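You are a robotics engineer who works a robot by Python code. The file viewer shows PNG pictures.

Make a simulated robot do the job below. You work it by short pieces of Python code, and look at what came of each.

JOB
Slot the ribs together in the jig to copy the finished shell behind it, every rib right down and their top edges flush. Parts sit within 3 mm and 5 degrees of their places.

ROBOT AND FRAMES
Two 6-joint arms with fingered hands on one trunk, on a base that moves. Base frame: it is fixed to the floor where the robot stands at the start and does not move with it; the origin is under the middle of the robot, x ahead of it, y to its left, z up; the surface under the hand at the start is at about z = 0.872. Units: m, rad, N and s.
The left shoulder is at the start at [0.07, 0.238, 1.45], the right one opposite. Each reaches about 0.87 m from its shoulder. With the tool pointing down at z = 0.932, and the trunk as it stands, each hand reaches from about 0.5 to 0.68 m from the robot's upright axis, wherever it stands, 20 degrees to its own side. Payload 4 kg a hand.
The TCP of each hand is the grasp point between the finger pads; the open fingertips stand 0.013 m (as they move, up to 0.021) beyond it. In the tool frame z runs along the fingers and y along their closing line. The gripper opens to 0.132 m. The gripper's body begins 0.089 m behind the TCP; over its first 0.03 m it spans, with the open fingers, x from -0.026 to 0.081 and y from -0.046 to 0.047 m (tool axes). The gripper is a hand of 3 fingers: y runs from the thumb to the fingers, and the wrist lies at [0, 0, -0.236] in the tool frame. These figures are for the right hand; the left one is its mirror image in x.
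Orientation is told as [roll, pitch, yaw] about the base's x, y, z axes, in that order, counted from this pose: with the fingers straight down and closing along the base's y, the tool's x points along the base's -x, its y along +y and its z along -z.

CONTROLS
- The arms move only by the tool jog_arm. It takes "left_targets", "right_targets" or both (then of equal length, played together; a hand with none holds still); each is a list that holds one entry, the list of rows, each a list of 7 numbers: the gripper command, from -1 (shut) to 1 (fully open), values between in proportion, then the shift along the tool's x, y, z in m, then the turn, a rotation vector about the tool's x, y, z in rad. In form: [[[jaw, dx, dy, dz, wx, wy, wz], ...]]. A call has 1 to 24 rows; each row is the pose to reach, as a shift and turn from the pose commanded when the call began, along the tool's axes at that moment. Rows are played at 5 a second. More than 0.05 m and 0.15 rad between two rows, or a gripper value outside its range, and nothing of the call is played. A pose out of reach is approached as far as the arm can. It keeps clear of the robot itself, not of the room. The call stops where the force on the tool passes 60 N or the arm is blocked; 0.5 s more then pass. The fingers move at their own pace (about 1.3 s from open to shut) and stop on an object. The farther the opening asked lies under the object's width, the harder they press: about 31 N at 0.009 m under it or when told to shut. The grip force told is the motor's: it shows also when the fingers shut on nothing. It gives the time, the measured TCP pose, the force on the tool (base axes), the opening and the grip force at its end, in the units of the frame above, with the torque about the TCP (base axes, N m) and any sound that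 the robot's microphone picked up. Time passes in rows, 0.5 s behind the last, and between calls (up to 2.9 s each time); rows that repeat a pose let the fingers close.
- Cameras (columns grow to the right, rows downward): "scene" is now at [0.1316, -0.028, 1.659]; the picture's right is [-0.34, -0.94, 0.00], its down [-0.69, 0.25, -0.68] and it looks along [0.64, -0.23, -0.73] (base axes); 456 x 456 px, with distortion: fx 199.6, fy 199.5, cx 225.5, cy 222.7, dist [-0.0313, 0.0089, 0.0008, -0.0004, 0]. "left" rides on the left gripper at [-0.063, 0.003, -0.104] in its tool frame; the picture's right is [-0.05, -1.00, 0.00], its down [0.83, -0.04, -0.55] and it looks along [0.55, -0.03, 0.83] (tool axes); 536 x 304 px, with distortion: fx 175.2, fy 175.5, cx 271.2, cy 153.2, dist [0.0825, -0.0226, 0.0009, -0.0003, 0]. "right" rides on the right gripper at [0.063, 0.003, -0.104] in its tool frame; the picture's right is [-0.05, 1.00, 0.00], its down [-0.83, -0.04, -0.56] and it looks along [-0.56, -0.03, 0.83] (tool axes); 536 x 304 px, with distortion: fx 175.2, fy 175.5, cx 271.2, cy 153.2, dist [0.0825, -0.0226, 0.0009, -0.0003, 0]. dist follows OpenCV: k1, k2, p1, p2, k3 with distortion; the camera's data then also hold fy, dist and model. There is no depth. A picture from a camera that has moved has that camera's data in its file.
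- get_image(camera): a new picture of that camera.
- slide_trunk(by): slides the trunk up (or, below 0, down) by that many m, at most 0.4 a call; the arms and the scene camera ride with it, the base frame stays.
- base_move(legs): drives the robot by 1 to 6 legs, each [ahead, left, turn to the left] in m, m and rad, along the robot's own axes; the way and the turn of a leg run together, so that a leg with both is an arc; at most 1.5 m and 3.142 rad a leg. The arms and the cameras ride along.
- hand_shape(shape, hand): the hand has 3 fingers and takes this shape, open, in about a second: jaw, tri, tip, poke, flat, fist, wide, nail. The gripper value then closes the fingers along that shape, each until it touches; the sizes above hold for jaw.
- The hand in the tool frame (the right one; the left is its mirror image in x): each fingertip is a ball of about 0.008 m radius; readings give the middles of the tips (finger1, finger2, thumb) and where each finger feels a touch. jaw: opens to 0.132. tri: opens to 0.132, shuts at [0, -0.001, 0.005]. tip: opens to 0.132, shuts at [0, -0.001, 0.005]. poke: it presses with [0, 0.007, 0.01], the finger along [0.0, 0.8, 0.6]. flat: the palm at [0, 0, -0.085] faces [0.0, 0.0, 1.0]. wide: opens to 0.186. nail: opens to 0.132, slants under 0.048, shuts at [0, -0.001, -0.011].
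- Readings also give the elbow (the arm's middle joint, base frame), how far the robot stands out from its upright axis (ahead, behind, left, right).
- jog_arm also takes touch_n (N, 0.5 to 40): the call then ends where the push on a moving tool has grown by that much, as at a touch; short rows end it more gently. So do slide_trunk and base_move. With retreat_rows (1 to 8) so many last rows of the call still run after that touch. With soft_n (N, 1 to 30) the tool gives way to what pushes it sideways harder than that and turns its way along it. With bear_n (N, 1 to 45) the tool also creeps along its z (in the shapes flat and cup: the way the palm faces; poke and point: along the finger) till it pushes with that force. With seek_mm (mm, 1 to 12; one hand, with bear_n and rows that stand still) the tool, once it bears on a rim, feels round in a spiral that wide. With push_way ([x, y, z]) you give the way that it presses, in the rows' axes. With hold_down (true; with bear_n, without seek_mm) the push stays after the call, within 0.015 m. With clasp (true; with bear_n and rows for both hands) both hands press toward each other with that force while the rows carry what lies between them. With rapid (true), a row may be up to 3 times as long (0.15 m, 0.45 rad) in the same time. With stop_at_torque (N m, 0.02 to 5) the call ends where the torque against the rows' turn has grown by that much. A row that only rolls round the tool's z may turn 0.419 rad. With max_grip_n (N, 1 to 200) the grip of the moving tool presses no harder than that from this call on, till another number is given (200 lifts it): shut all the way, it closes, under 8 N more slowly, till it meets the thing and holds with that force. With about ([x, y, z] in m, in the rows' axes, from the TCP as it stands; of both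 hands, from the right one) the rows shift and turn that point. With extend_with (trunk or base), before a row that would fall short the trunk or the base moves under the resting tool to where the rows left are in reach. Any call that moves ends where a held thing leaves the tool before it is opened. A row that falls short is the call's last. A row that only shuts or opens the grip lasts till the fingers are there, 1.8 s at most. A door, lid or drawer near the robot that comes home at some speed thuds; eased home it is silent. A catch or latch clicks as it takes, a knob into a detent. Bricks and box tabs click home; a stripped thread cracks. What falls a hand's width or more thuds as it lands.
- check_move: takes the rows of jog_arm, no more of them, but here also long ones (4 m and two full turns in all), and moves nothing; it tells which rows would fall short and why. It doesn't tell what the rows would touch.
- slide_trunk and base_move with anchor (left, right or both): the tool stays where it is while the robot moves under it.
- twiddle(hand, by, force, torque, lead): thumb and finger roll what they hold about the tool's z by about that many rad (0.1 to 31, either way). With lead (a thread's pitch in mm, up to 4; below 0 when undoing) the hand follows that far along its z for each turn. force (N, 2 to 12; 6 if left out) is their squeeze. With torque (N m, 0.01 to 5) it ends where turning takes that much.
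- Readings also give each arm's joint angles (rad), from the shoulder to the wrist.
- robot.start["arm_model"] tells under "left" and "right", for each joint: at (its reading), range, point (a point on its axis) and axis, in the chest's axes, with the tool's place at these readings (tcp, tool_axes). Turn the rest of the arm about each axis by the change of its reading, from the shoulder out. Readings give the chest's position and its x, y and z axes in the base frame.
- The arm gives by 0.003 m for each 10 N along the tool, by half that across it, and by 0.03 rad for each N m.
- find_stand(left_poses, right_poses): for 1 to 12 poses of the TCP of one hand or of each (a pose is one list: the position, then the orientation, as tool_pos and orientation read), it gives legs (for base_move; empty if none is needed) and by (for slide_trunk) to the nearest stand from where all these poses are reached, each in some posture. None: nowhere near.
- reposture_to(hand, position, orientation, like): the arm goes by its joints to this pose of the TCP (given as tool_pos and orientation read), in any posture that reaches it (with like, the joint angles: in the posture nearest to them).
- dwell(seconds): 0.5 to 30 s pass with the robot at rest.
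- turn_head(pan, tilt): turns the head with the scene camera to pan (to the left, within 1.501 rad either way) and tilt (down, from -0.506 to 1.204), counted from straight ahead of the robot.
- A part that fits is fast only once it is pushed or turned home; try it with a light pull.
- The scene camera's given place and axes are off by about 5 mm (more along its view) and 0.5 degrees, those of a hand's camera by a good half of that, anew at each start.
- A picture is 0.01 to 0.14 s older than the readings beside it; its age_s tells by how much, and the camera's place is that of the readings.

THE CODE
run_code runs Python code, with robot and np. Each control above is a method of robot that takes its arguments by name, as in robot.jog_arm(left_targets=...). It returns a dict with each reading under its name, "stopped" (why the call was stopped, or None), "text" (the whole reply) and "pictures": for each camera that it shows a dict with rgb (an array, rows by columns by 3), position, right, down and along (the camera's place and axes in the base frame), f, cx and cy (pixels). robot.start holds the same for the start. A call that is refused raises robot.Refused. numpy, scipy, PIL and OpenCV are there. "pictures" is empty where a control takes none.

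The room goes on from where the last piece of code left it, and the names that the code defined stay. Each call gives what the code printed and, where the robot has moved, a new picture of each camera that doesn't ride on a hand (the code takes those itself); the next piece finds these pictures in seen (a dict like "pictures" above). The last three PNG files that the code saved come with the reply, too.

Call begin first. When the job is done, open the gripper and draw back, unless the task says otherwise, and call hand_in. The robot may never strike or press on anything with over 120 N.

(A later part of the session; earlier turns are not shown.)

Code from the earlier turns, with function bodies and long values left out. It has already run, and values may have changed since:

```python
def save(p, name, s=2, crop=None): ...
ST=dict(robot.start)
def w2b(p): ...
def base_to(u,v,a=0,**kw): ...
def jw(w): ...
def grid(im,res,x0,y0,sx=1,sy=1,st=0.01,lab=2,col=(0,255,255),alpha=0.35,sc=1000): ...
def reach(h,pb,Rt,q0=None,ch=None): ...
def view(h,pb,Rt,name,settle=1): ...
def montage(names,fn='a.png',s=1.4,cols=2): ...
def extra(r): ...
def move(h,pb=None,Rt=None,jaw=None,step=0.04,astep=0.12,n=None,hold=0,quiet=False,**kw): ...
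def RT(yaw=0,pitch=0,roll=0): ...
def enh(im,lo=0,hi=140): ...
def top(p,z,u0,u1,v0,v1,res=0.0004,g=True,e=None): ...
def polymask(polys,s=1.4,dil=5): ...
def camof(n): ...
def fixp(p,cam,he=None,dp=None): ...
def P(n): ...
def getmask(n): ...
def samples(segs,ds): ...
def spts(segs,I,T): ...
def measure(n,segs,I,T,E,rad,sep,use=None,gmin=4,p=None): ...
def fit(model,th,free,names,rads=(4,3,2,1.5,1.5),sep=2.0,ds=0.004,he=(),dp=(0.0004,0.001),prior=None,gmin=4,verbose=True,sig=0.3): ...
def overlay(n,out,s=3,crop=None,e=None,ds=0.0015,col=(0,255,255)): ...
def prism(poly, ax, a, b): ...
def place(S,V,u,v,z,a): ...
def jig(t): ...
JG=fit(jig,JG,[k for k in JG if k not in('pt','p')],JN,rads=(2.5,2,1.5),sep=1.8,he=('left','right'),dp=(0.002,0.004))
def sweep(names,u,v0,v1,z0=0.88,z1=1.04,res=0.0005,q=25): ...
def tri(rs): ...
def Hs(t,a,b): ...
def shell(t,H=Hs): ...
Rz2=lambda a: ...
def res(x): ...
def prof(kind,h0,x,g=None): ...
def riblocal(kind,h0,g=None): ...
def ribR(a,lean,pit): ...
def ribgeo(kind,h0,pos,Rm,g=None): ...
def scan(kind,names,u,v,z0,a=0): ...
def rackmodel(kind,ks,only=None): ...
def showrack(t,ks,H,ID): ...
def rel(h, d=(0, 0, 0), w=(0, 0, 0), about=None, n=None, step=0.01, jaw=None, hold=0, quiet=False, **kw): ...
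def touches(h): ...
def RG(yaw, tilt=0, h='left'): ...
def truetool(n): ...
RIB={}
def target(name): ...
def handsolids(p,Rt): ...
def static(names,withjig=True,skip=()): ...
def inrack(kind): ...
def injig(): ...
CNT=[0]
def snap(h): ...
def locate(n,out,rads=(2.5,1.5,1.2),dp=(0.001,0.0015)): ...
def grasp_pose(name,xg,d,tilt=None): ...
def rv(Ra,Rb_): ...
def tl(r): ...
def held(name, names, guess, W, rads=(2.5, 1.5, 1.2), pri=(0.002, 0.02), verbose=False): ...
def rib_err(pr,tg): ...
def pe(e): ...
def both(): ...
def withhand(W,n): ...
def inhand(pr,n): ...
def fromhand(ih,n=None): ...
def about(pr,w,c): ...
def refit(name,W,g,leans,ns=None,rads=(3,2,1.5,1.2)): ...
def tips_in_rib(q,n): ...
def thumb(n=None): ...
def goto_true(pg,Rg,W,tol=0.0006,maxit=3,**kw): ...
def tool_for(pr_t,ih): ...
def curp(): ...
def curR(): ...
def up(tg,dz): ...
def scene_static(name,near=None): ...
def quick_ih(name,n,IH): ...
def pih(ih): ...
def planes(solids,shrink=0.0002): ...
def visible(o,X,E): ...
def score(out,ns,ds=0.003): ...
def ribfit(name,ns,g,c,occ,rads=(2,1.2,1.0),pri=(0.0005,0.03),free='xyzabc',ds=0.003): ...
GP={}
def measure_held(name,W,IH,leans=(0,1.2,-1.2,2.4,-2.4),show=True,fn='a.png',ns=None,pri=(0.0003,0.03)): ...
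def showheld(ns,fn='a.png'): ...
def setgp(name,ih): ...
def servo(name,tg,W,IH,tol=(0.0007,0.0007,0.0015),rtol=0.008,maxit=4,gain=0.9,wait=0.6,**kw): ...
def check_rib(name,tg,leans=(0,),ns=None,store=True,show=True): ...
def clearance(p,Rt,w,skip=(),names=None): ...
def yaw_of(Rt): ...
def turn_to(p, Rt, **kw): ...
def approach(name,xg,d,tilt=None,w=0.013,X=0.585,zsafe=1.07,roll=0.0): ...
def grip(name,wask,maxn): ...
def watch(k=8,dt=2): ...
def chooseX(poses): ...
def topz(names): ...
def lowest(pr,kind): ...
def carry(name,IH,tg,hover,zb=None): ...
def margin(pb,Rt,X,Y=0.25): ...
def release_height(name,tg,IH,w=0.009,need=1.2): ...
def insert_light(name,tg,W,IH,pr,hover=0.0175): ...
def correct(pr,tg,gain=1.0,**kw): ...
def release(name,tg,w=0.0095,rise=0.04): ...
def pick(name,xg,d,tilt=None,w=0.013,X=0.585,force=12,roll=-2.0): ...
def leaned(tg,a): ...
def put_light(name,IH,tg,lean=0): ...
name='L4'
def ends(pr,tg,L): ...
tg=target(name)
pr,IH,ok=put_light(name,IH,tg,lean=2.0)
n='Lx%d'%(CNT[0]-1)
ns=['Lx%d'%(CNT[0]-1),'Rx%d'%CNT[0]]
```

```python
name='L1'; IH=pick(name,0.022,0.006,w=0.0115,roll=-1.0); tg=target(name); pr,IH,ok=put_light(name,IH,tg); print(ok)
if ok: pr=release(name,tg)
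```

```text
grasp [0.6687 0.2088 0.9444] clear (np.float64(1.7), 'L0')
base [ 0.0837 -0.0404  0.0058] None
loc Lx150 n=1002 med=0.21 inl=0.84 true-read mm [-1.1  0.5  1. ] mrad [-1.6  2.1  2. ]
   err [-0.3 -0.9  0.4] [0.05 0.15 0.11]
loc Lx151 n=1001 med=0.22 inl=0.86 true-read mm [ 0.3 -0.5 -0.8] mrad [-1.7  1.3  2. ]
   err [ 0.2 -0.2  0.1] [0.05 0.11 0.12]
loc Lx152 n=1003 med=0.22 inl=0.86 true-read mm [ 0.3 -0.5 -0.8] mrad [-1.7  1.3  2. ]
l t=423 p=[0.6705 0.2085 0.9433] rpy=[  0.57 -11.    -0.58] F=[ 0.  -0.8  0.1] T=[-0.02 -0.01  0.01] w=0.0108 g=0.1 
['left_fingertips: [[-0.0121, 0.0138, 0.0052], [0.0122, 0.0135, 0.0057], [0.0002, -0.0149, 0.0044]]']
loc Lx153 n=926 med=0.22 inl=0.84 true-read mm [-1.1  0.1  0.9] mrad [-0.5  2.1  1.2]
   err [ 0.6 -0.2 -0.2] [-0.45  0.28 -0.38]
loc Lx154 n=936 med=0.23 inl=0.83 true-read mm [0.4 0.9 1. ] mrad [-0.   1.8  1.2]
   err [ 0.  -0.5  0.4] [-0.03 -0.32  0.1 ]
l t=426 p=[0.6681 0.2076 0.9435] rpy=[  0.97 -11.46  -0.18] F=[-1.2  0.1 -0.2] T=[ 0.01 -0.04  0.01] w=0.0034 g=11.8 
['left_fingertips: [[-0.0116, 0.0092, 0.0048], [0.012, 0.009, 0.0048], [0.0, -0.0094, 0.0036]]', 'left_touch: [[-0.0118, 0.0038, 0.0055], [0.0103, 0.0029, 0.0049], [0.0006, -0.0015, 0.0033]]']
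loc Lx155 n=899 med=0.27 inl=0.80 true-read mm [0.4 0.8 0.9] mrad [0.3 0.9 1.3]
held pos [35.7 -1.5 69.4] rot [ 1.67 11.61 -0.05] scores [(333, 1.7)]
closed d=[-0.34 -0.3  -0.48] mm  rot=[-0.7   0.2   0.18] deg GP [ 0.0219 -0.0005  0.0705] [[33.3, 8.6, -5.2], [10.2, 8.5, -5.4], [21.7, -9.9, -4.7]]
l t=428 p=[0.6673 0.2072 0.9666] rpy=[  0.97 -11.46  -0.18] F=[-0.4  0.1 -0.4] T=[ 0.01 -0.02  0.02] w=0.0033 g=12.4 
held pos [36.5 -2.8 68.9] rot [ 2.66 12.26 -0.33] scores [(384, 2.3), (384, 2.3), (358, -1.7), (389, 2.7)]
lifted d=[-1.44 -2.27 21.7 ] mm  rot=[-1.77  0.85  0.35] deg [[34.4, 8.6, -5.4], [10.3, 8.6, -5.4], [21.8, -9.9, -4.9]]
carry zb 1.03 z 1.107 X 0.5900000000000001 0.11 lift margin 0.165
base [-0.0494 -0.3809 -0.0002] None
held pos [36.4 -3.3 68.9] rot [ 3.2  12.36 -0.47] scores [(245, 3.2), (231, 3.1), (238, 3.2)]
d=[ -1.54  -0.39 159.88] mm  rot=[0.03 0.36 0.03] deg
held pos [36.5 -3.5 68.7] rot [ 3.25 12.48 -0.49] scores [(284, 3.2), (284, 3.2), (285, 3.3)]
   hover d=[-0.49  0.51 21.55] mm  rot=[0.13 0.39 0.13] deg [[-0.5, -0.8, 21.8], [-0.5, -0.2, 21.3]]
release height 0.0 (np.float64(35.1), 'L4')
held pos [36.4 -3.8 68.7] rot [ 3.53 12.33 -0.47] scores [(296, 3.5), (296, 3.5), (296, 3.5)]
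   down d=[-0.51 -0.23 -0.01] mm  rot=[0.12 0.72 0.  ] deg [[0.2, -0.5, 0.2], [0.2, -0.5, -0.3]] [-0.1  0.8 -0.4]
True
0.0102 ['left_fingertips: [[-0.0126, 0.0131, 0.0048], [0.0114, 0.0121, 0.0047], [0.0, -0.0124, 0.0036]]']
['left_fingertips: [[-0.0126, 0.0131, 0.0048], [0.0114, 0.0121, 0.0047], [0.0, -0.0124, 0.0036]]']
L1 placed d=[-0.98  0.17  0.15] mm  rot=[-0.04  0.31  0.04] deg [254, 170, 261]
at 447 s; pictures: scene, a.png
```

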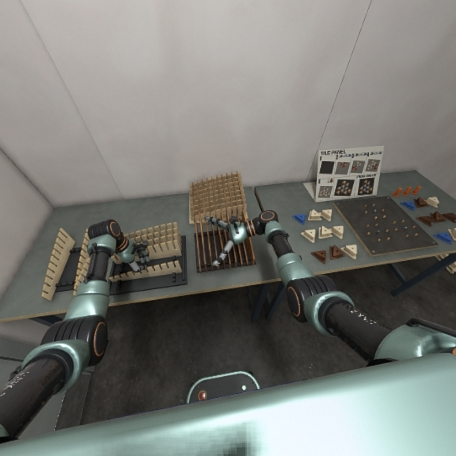

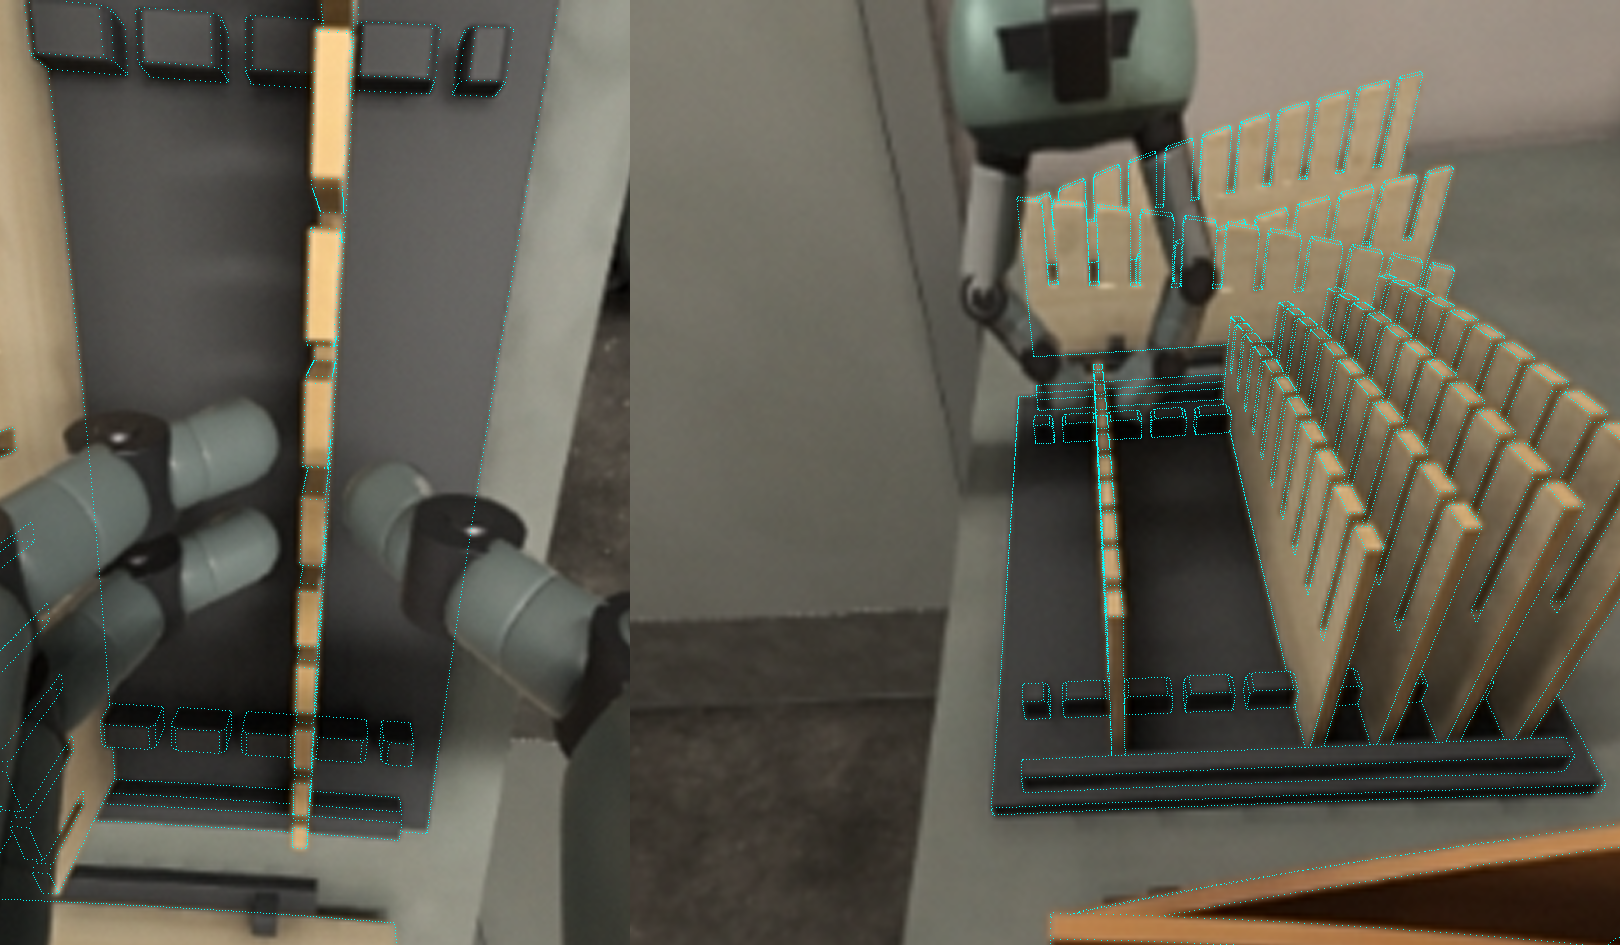

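```python
name='L2'; IH=pick(name,0.022,0.0078,tilt=2,w=0.013,roll=-1.5); tg=target(name); pr,IH,ok=put_light(name,IH,tg); print(ok)
if ok: pr=release(name,tg)
```

```text
grasp [0.6252 0.1271 0.9521] clear (np.float64(30.7), 'L0')
base [ 0.0409 -0.1247  0.0018] None
loc Lx167 n=989 med=0.19 inl=0.84 true-read mm [ 0.5 -0.3 -1.2] mrad [ 1.4 -0.9  2.2]
   err [ 0.8  1.3 -0.1] [ 0.44 -0.22  0.01]
loc Lx168 n=995 med=0.19 inl=0.84 true-read mm [1.4 0.8 0.2] mrad [1.8 0.3 2. ]
   err [ 0.1 -0.7  0.2] [-0.06 -0.03  0.01]
loc Lx169 n=994 med=0.19 inl=0.84 true-read mm [1.4 0.8 0.2] mrad [1.8 0.3 2. ]
l t=459 p=[0.6257 0.1263 0.9527] rpy=[  1.66  -1.95 179.67] F=[ 0.1 -0.6  0.3] T=[0.01 0.02 0.  ] w=0.0138 g=0.1 
['left_fingertips: [[-0.0122, 0.0148, 0.0052], [0.0122, 0.014, 0.0046], [0.0004, -0.0147, 0.0041]]']
loc Lx170 n=908 med=0.19 inl=0.84 true-read mm [-0.3  0.9 -0.5] mrad [ 0.6 -0.   1.9]
   err [0.2 0.  0.1] [-0.13 -0.05  0.01]
l t=461 p=[0.6257 0.126  0.9526] rpy=[  1.66  -1.83 179.78] F=[ 0.4 -0.1  0. ] T=[0.   0.   0.06] w=0.0053 g=11.6 
['left_fingertips: [[-0.0115, 0.0088, 0.0053], [0.0117, 0.009, 0.004], [0.001, -0.0097, 0.0024]]', 'left_touch: [[-0.0119, 0.0027, 0.0042], [0.013, 0.0024, 0.0038], [-0.0002, -0.0036, 0.0026]]']
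loc Lx171 n=917 med=0.23 inl=0.82 true-read mm [-0.2  1.3 -0.7] mrad [-0.8  1.3 -0.8]
held pos [24.9 -3.4 81.2] rot [2.4  2.1  0.23] scores [(462, 2.4)]
closed d=[ 0.52  0.77 -0.  ] mm  rot=[ 0.71 -0.17 -0.25] deg GP [0.0221 0.0003 0.0774] [[33.5, 9.1, -10.2], [10.3, 9.2, -5.1], [21.0, -9.5, -6.1]]
l t=463 p=[0.6252 0.1269 0.973 ] rpy=[  1.66  -1.83 179.78] F=[-0.7  0.  -1.2] T=[ 0.   -0.01 -0.01] w=0.0053 g=12.3 
held pos [25.3 -4.  81.4] rot [2.91 2.32 0.48] scores [(491, 2.5), (488, 2.5), (358, -0.9), (497, 2.9)]
lifted d=[ 1.49  2.06 21.61] mm  rot=[ 1.27 -0.41 -0.5 ] deg [[33.0, 8.6, -8.9], [10.3, 9.1, -4.8], [21.1, -9.5, -5.8]]
carry zb 1.03 z 1.114 X 0.6200000000000001 0.088 lift margin 0.018
base [-0.0489 -0.3867 -0.0022] None
held pos [24.8 -4.2 81.6] rot [3.24 1.79 1.57] scores [(276, 3.2), (275, 3.1), (278, 3.2)]
d=[ -0.29   2.2  156.25] mm  rot=[-0.38  0.52 -1.18] deg
held pos [24.7 -4.8 81.4] rot [3.7  1.71 1.58] scores [(333, 3.7), (333, 3.7), (333, 3.7)]
   hover d=[-1.46 -2.75 22.31] mm  rot=[-0.04  0.45  0.25] deg [[2.8, -2.0, 22.2], [2.8, -0.9, 22.4]]
held pos [24.6 -4.7 81.5] rot [3.66 1.71 1.59] scores [(326, 3.7), (326, 3.7), (325, 3.7)]
   hover d=[ 0.74  1.62 17.28] mm  rot=[-0.22 -0.05 -0.23] deg [[-1.6, 1.2, 16.8], [-1.6, 0.2, 17.7]]
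held pos [24.6 -4.8 81.4] rot [3.71 1.69 1.63] scores [(328, 3.7), (328, 3.7), (328, 3.7)]
   hover d=[ 0.43 -1.23 18.25] mm  rot=[-0.1   0.07 -0.28] deg [[1.2, 1.0, 18.0], [1.2, -0.1, 18.5]]
held pos [24.7 -4.7 81.5] rot [3.66 1.74 1.59] scores [(334, 3.7), (335, 3.7), (334, 3.7)]
   hover d=[-0.2   0.84 17.01] mm  rot=[-0.19 -0.02  0.26] deg [[-0.8, -0.7, 16.6], [-0.8, 0.3, 17.4]]
held pos [24.6 -4.6 81.5] rot [3.63 1.66 1.62] scores [(333, 3.7), (334, 3.6), (332, 3.7)]
   hover d=[-0.04  0.3  17.86] mm  rot=[ 0.21 -0.09  0.27] deg [[-0.3, -0.6, 18.3], [-0.3, 0.5, 17.4]]
release height 0.0 (np.float64(1.4), 'L1')
held pos [24.4 -4.8 81.5] rot [3.77 1.52 1.74] scores [(318, 3.8), (318, 3.8), (318, 3.8)]
   down d=[-0.44 -0.21 -0.09] mm  rot=[0.05 0.03 0.13] deg [[0.2, -0.7, 0.0], [0.2, -0.2, -0.2]] [-0.7  0.   1.4]
True
0.0087 ['left_fingertips: [[-0.0119, 0.0097, 0.0048], [0.0119, 0.0109, 0.0047], [-0.0004, -0.0119, 0.0024]]']
['left_fingertips: [[-0.0119, 0.0097, 0.0048], [0.0119, 0.0109, 0.0047], [-0.0004, -0.0119, 0.0024]]']
L2 placed d=[-0.23 -0.62  0.19] mm  rot=[-0.05  0.12  0.16] deg [280, 283, 279]
at 485 s; pictures: scene, a.png
```

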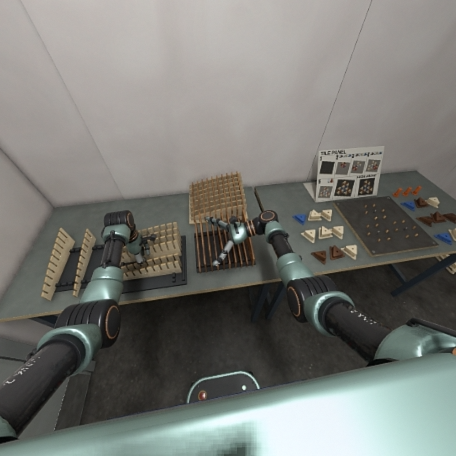

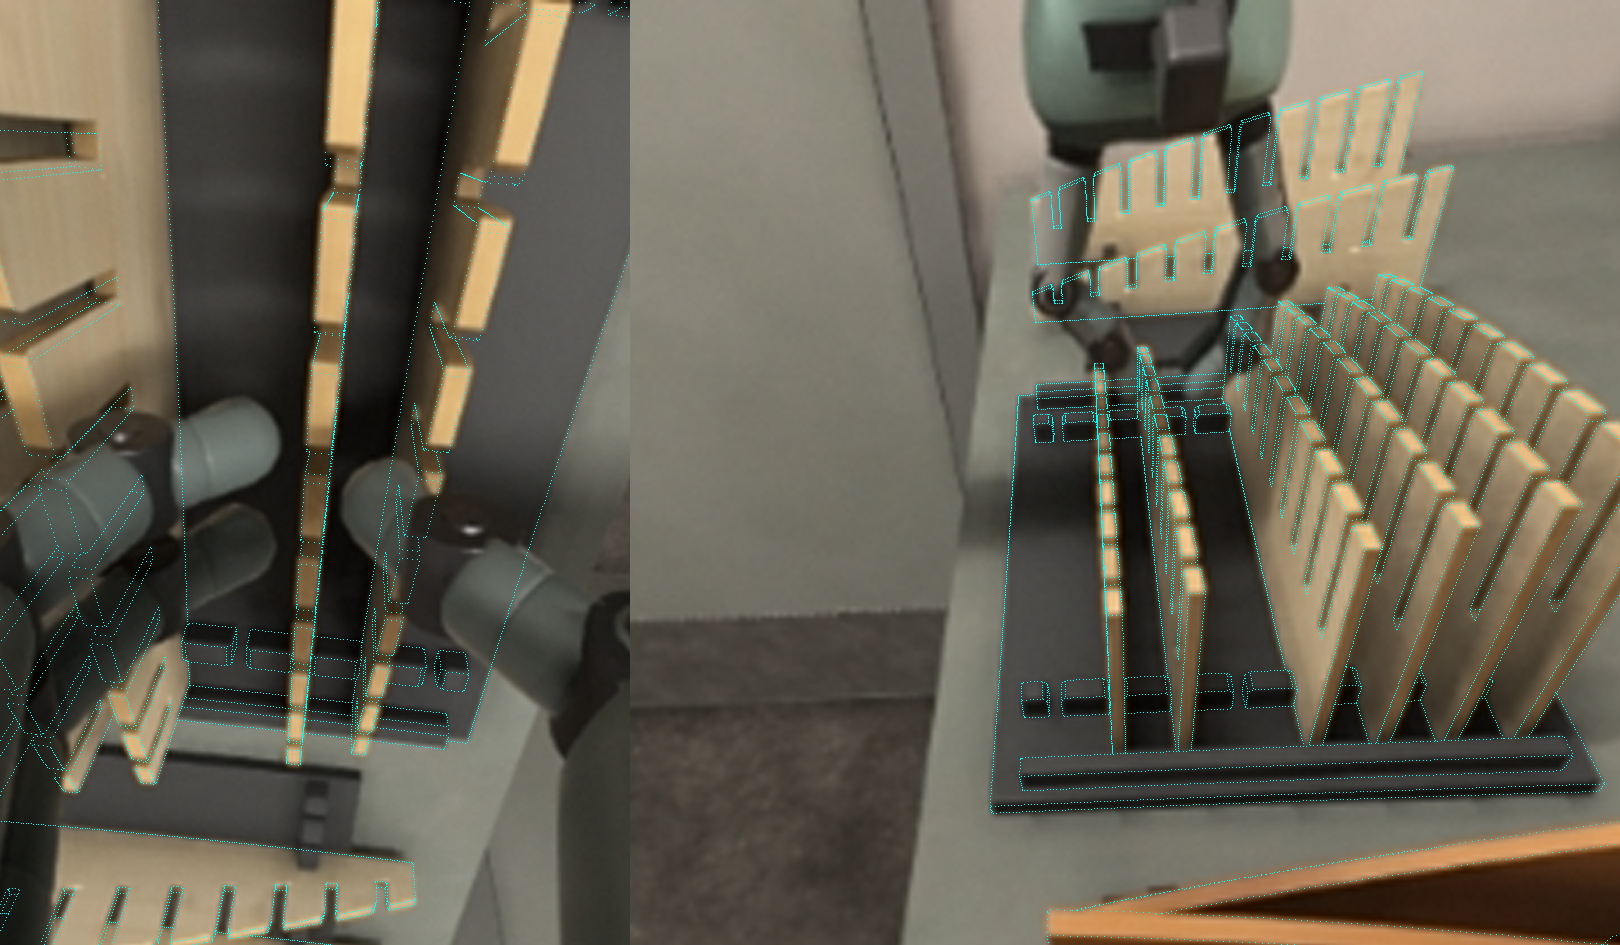

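```python
def insert_light(name,tg,W,IH,pr,hover=0.0175):
    r=correct(pr,up(tg,hover+0.004),step=0.012,hold=3) if pr is not None else None
    for it in range(7):
        pr,IH,ns=measure_held(name,W,IH,leans=(0,1.5,-1.5),show=False); q=ends(pr,tg,0.12); e=rib_err(pr,tg); print('   hover',pe(e),np.round(q,1).tolist())
        if np.abs(q[:,1]).max()<1.1 and np.abs(q[:,0]).max()<0.8 and abs(q[0,2]-q[1,2])<2.0 and abs(e[1][1])<0.012: break
        correct(pr,up(tg,hover),0.7,n=2,hold=3)
    else: print('no alignment'); return pr,IH,False
    dz,c=release_height(name,tg,IH); print('release height',dz,c)
    for it in range(4):
        r=rel('left',[0,0,dz-e[0][2]-(0.0005 if dz==0 else 0)],step=0.002,touch_n=4,hold=1,quiet=True)
        pr,IH,ns=measure_held(name,W,IH,leans=(0,1.5,-1.5),show=False); e=rib_err(pr,tg); q=ends(pr,tg,0.12); print('   down',pe(e),np.round(q,1).tolist(),np.round(w2b(ST['left_contact_force']),1))
        if e[0][2]<dz+0.0012: break
        if e[0][2]>0.0125: showheld(ns); return pr,IH,False
        F=w2b(ST['left_contact_force']); rel('left',np.r_[np.clip(F[:2],-3,3)*0.00025,0],quiet=True)
    showheld(ns); return pr,IH,e[0][2]<dz+0.0012 and q[:,2].max()<10.5
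name='L3'; IH=pick(name,0.022,0.0054,w=0.012,roll=-2.5); tg=target(name); pr,IH,ok=put_light(name,IH,tg,lean=2.2); print(ok)
if ok:
    pr=release(name,tg,w=0.009); ns=['Lx%d'%(CNT[0]-1),'Rx%d'%CNT[0]]
    for k in('L2','L4'): check_rib(k,target(k),leans=(0,2,-2),ns=ns,show=False)
```

```text
grasp [0.6689 0.2899 0.9631] clear (np.float64(72.6), 'L0')
base [ 0.0815  0.041  -0.0012] None
loc Lx191 n=859 med=0.17 inl=0.90 true-read mm [ 0.2  1.2 -0.4] mrad [-0.4  0.3  1. ]
   err [-0.3  0.3  0.6] [ 0.22 -0.06 -0.26]
loc Lx192 n=862 med=0.17 inl=0.90 true-read mm [ 0.2  1.2 -0.5] mrad [-0.3  0.4  1. ]
l t=496 p=[0.6694 0.2902 0.9636] rpy=[  2.35 -11.06  -0.18] F=[-0.3 -0.3  0.1] T=[-0.01  0.02  0.02] w=0.0122 g=0.1 
['left_fingertips: [[-0.0125, 0.0134, 0.0058], [0.0123, 0.0142, 0.0058], [-0.0001, -0.0159, 0.0036]]']
loc Lx193 n=638 med=0.18 inl=0.88 true-read mm [-0.6  0.3 -0.9] mrad [0.6 0.3 2.2]
   err [-0.1  0.6 -0.3] [-0.11  0.11  0.07]
l t=498 p=[0.6695 0.2904 0.9636] rpy=[  2.35 -11.06  -0.18] F=[ 0.3  0.5 -0.5] T=[ 0.02 -0.   -0.02] w=0.005 g=12.1 
['left_fingertips: [[-0.0119, 0.0081, 0.0049], [0.0122, 0.0081, 0.0056], [0.0, -0.0099, 0.0029]]', 'left_touch: [[-0.0119, 0.0022, 0.004], [0.0113, 0.0016, 0.0036], [0.0002, -0.004, 0.0034]]']
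loc Lx194 n=665 med=0.16 inl=0.87 true-read mm [-0.4 -0.3 -1.5] mrad [0.5 1.2 1.6]
held pos [38.6 -4.3 86.8] rot [ 2.57 11.1   0.27] scores [(548, 2.6)]
closed d=[-0.12 -0.17 -0.3 ] mm  rot=[-0.21  0.09 -0.01] deg GP [0.0221 0.0006 0.0881] [[33.7, 8.7, -5.9], [10.2, 8.7, -6.5], [21.8, -9.4, -4.7]]
l t=500 p=[0.6695 0.289  0.9854] rpy=[  2.35 -11.06  -0.18] F=[ 0.9  0.6 -0.7] T=[-0.01 -0.01  0.02] w=0.005 g=12.4 
held pos [38.3 -4.7 87.3] rot [ 2.84 10.73  0.26] scores [(577, 2.8), (577, 2.8), (451, -0.6), (577, 2.9)]
lifted d=[ 0.3  -1.37 21.13] mm  rot=[-0.46 -0.24 -0.06] deg [[33.2, 8.6, -4.9], [10.4, 8.7, -6.2], [22.0, -9.4, -4.5]]
carry zb 1.03 z 1.124 X 0.6100000000000001 0.124 lift margin 0.123
base [-0.0132 -0.3877  0.0018] None
held pos [38.6 -6.3 87.1] rot [ 3.84 11.01  0.05] scores [(296, 3.8), (295, 3.8), (296, 3.9)]
d=[ -2.83  -1.23 159.85] mm  rot=[0.3  1.2  0.19] deg
held pos [38.6 -6.8 87.2] rot [ 4.19 11.01 -0.04] scores [(349, 4.2), (349, 4.2), (348, 4.2)]
   hover d=[ 1.01  0.27 21.8 ] mm  rot=[0.3  0.05 0.17] deg [[-0.3, 0.6, 22.4], [-0.3, 1.4, 21.2]]
held pos [38.6 -6.8 87.1] rot [ 4.24 11.05 -0.04] scores [(351, 4.2), (351, 4.2), (352, 4.2)]
   hover d=[ 0.31  0.25 19.57] mm  rot=[-0.18  0.23  0.15] deg [[-0.2, -0.0, 19.2], [-0.3, 0.6, 19.9]]
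release height 0.0075 (np.float64(1.4), 'L4')
held pos [38.6 -7.  87.2] rot [ 4.34 10.99  0.03] scores [(335, 4.3), (210, 2.6), (335, 4.3)]
   down d=[0.18 0.21 7.31] mm  rot=[-0.23  0.35  0.09] deg [[-0.2, -0.0, 6.8], [-0.2, 0.4, 7.8]] [-0.5  0.2 -0.8]
True
0.009 ['left_fingertips: [[-0.0119, 0.0122, 0.0043], [0.0118, 0.0117, 0.0054], [-0.0002, -0.013, 0.0038]]']
['left_fingertips: [[-0.0119, 0.0122, 0.0043], [0.0119, 0.0128, 0.0062], [-0.0002, -0.013, 0.0038]]']
L3 placed d=[-0.15  0.46 -0.14] mm  rot=[-0.04  0.1   0.01] deg [357, 191, 355]
L2 placed d=[ 0.25 -0.25  0.2 ] mm  rot=[-0.   -0.15  0.03] deg [304, 303, 304]
L4 placed d=[-0.02  0.15 -0.18] mm  rot=[ 0.03  0.07 -0.01] deg [425, 234, 425]
at 520 s; pictures: scene, a.png
```

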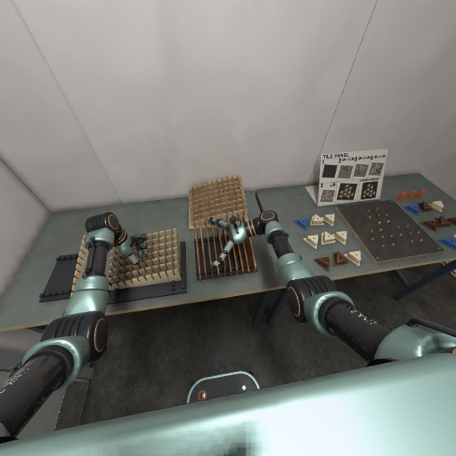

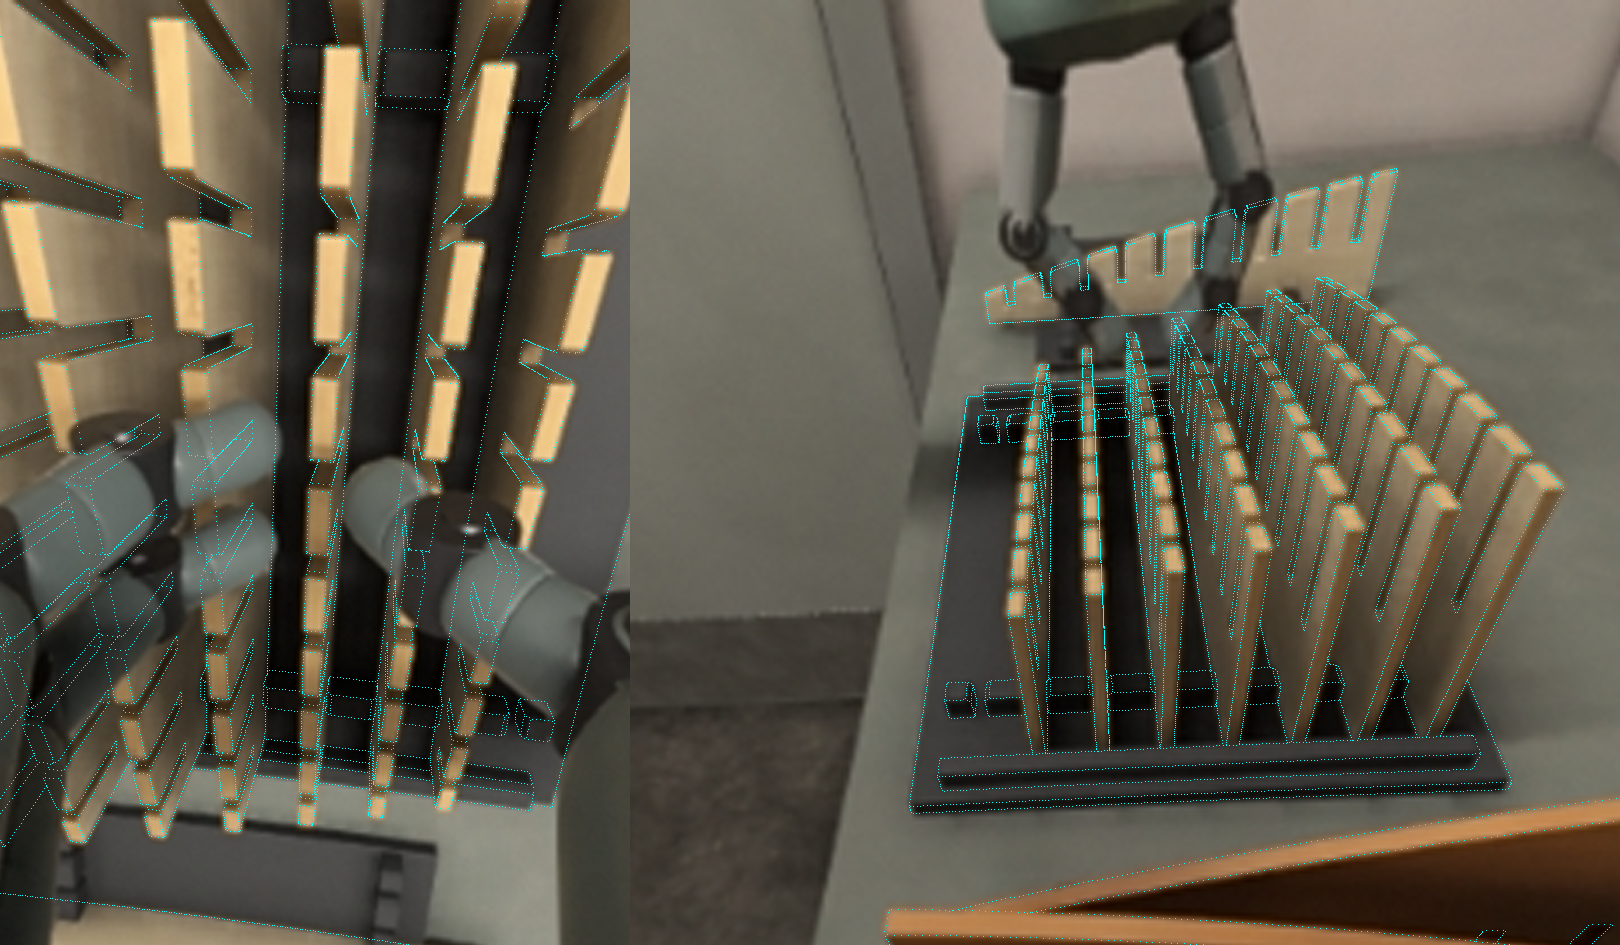

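```python
name='L0'; IH=pick(name,0.022,0.0052,w=0.012,roll=-3); tg=target(name); pr,IH,ok=put_light(name,IH,tg,lean=3.5); print(ok)
if ok:
    pr=release(name,tg,w=0.009); ns=['Lx%d'%(CNT[0]-1),'Rx%d'%CNT[0]]
    for k in('L1',): check_rib(k,target(k),leans=(0,2,-2),ns=ns,show=False)
```

```text
grasp [0.6687 0.1815 0.9351] clear (np.float64(84.6), 'L5')
base [ 0.0902 -0.073  -0.0062] None
loc Lx208 n=816 med=0.21 inl=0.82 true-read mm [-1.4  1.  -0.8] mrad [ 0.3 -1.7  2.9]
   err [-0.7 -0.1 -1.1] [ 0.11 -0.12  0.  ]
loc Lx209 n=831 med=0.19 inl=0.84 true-read mm [ 0.5 -0.  -2.1] mrad [2.2 0.4 1.6]
   err [ 0.2 -0.3 -0.1] [-0.29  0.    0.  ]
loc Lx210 n=831 med=0.19 inl=0.85 true-read mm [ 0.5 -0.  -2.1] mrad [2.2 0.4 1.6]
l t=532 p=[0.6681 0.1813 0.9363] rpy=[  3.21 -11.17  -0.3 ] F=[0.3 0.3 0. ] T=[-0.02  0.03  0.02] w=0.0105 g=0.1 
['left_fingertips: [[-0.0119, 0.0141, 0.006], [0.0119, 0.0138, 0.005], [-0.0002, -0.015, 0.0041]]']
loc Lx211 n=693 med=0.19 inl=0.85 true-read mm [ 0.1  0.8 -1.5] mrad [-1.  -0.9  1.6]
   err [-0.5  0.6 -0.3] [ 0.15 -0.07  0.01]
l t=534 p=[0.6682 0.1812 0.9362] rpy=[  3.21 -11.29  -0.3 ] F=[-1.4  0.   0.2] T=[ 0.01 -0.02 -0.01] w=0.0088 g=11.9 
['left_fingertips: [[-0.0121, 0.0084, 0.0038], [0.0122, 0.0089, 0.0038], [-0.0001, -0.0105, 0.0021]]', 'left_touch: [[-0.012, 0.0034, 0.0028], [0.011, 0.0031, 0.0031], [0.0001, -0.0034, 0.0026]]']
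loc Lx212 n=645 med=0.26 inl=0.75 true-read mm [ 0.3  0.3 -1.9] mrad [-1.   0.8 -0.4]
held pos [33.4 -4.1 58.2] rot [ 4.07 11.6   0.19] scores [(429, 4.1)]
closed d=[-0.47 -0.47  0.8 ] mm  rot=[-0.97  0.35 -0.09] deg GP [0.0219 0.0002 0.0593] [[33.5, 8.4, -5.0], [9.7, 9.0, -5.1], [21.6, -10.5, -4.7]]
l t=535 p=[0.6701 0.1819 0.9583] rpy=[  3.21 -11.29  -0.3 ] F=[-0.   0.4 -1.6] T=[0.02 0.01 0.03] w=0.0088 g=12.1 
held pos [33.6 -4.3 58.3] rot [ 4.28 11.9   0.23] scores [(448, 4.3), (448, 4.3), (447, 4.2), (448, 4.3)]
lifted d=[-0.62 -0.09 22.97] mm  rot=[-1.18  0.69 -0.09] deg [[33.4, 8.4, -4.6], [9.6, 9.0, -4.9], [21.5, -10.5, -4.5]]
carry zb 1.03 z 1.096 X 0.5700000000000001 0.163 lift margin 0.19
base [-0.0613 -0.3741 -0.0032] None
held pos [33.4 -3.9 58.5] rot [ 3.82 11.87  0.19] scores [(260, 3.8), (257, 3.7), (260, 3.8)]
d=[ -1.02  -0.16 159.76] mm  rot=[-0.   -0.46  0.14] deg
held pos [33.4 -3.8 58.5] rot [ 3.49 11.73 -0.12] scores [(250, 3.5), (253, 3.5), (250, 3.5)]
   hover d=[ 0.2   0.08 21.33] mm  rot=[-0.14 -0.21  0.15] deg [[-0.1, -0.1, 21.0], [-0.1, 0.5, 21.6]]
release height 0.01 (np.float64(1.5), 'L1')
held pos [33.4 -3.7 58.6] rot [ 3.44 11.73 -0.15] scores [(265, 3.5), (266, 3.4), (264, 3.5)]
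   down d=[0.23 0.08 9.17] mm  rot=[-0.13 -0.25  0.16] deg [[-0.1, -0.1, 8.9], [-0.1, 0.6, 9.4]] [ 0.7  0.1 -0.6]
True
0.0091 ['left_fingertips: [[-0.0118, 0.0103, 0.0047], [0.0119, 0.011, 0.0049], [-0.0001, -0.0127, 0.0034]]']
['left_fingertips: [[-0.0118, 0.012, 0.0049], [0.0122, 0.0124, 0.0054], [-0.0001, -0.0127, 0.0034]]']
L0 placed d=[ 0.46 -0.29 -0.05] mm  rot=[-0.06 -0.05 -0.02] deg [307, 308, 308]
L1 placed d=[-0.31  0.45 -0.16] mm  rot=[ 0.04 -0.05  0.04] deg [345, 345, 345]
at 554 s; pictures: scene, a.png
```

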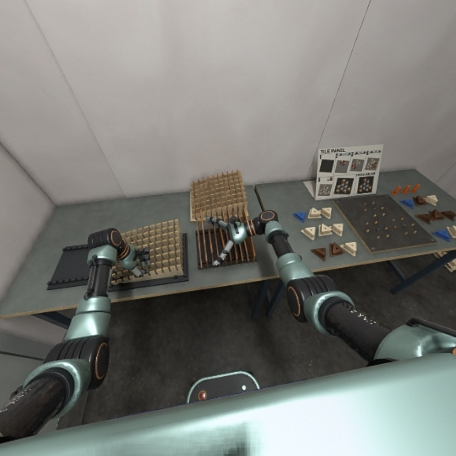

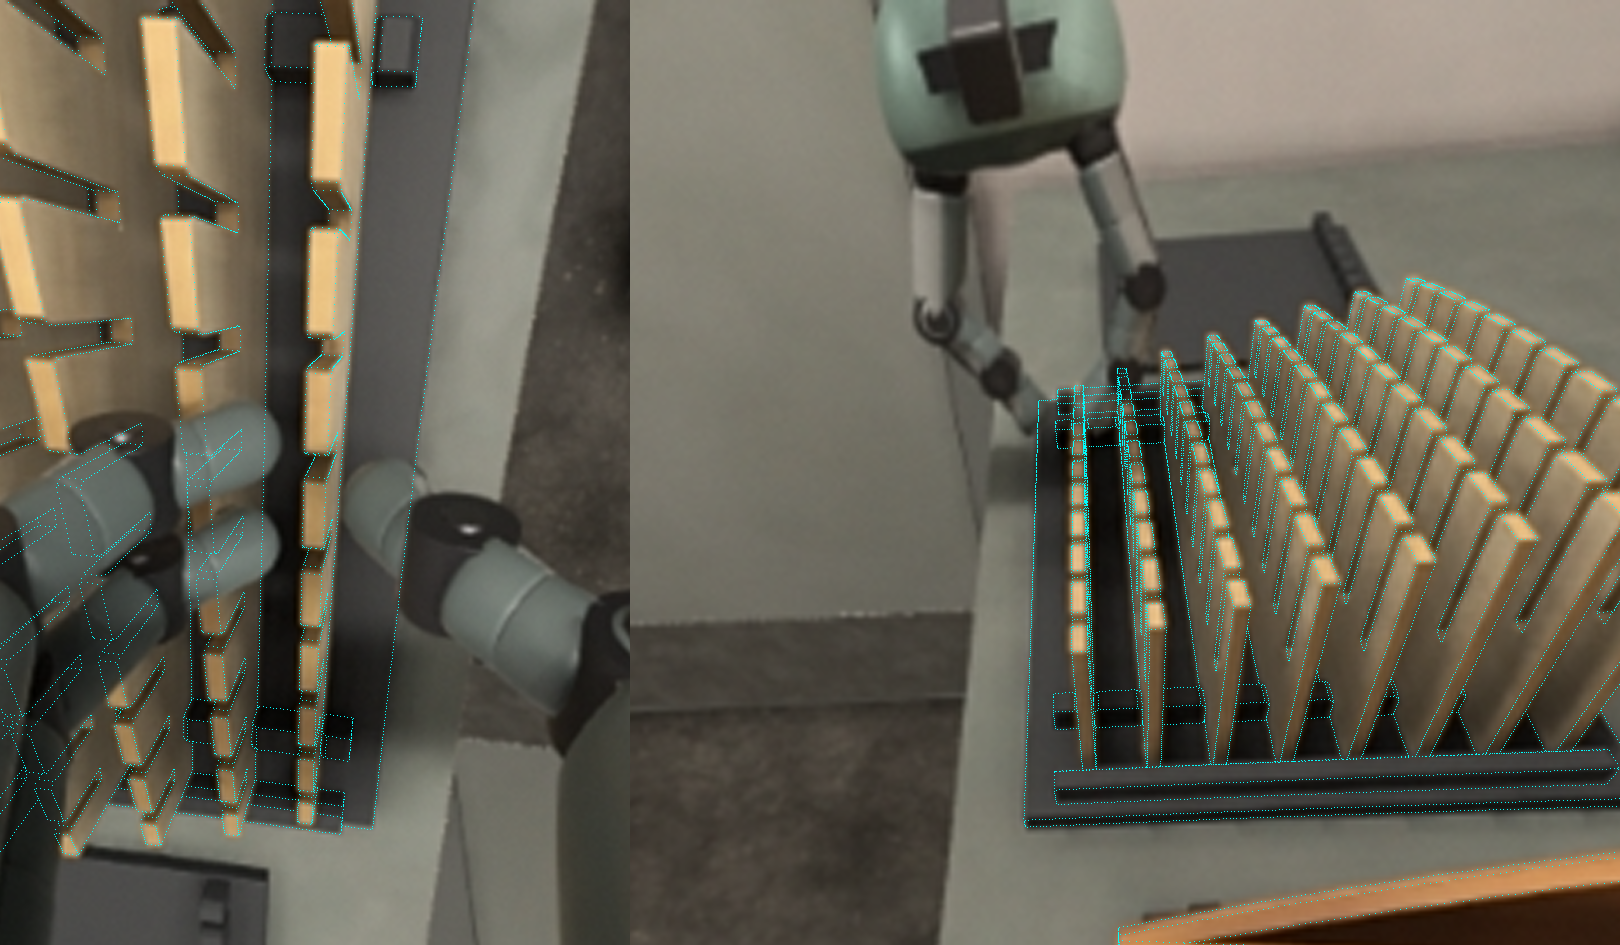

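```python
p=curp(); move('left',[p[0]+0.03,p[1],1.07],quiet=True)
base_to(0.03,-0.40,0)
VN=[]
for pb,Rt in [([0.62,-0.16,1.06],RT(-45,-15)),([0.60,-0.17,1.04],RT(0,-35)),([0.68,-0.17,1.06],RT(0,-20)),([0.68,-0.06,1.05],RT(0,-20)),([0.58,-0.06,1.03],RT(0,-40)),([0.60,0.0,1.02],RT(0,-35,-10))]:
    r=move('left',pb,Rt,hold=3,quiet=True); VN.append(snap('left'))
VN.append(snap('right'))
def jigribs(names):
    def m(t):
        S=[J0[0]];V=list(J0[1])
        for n in names:
            tg=target(n); Rm=tg[1]@ribR(t['a'+n],t['l'+n],t['p'+n]); s,v=ribgeo(n[0],RIB[n]['h'],tg[0]+[t['u'+n],t['v'+n],t['z'+n]],Rm); S.append(s); V+=v
        return np.concatenate(S),V
    return m
J0=jig(JG); LNM=['L%d'%i for i in range(8)]; T_={c+n:0. for n in LNM for c in'uvzalp'}
T_=fit(jigribs(LNM),T_,[c+n for n in LNM for c in'uvzal'],VN,rads=(2.5,1.5,1.2,1.0),sep=1.5,ds=0.006,dp=(0.001,0.0015),prior={c+n:0.001 for n in LNM for c in'uvz'})
for n in LNM: print(n,' '.join(f"{c}={T_[c+n]*(1e3 if c in 'uvz' else 57.3):.2f}" for c in'uvzal'))
save(np.vstack([overlay(VN[k],jigribs(LNM)(T_),2.6) for k in(1,4)]),'a.png',1)
```

```text
base [ 0.0266 -0.4029 -0.0002] None
it0 n=8596 med|e|=0.171 inl=0.80
it1 n=8441 med|e|=0.154 inl=0.88
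it2 n=8247 med|e|=0.149 inl=0.91
it3 n=8254 med|e|=0.149 inl=0.91
L0 u=0.10 v=-0.65 z=0.54 a=-0.05 l=-0.12
L1 u=-0.46 v=-0.16 z=0.62 a=0.06 l=0.02
L2 u=-0.17 v=-0.66 z=0.55 a=0.14 l=0.06
L3 u=-0.07 v=-0.12 z=0.63 a=-0.01 l=0.10
L4 u=0.12 v=-0.64 z=0.54 a=0.02 l=0.16
L5 u=-0.07 v=-0.73 z=0.38 a=0.17 l=0.08
L6 u=0.06 v=-0.74 z=0.32 a=-0.07 l=0.23
L7 u=0.28 v=-0.49 z=0.17 a=0.02 l=0.05
at 569 s; pictures: scene, a.png
```

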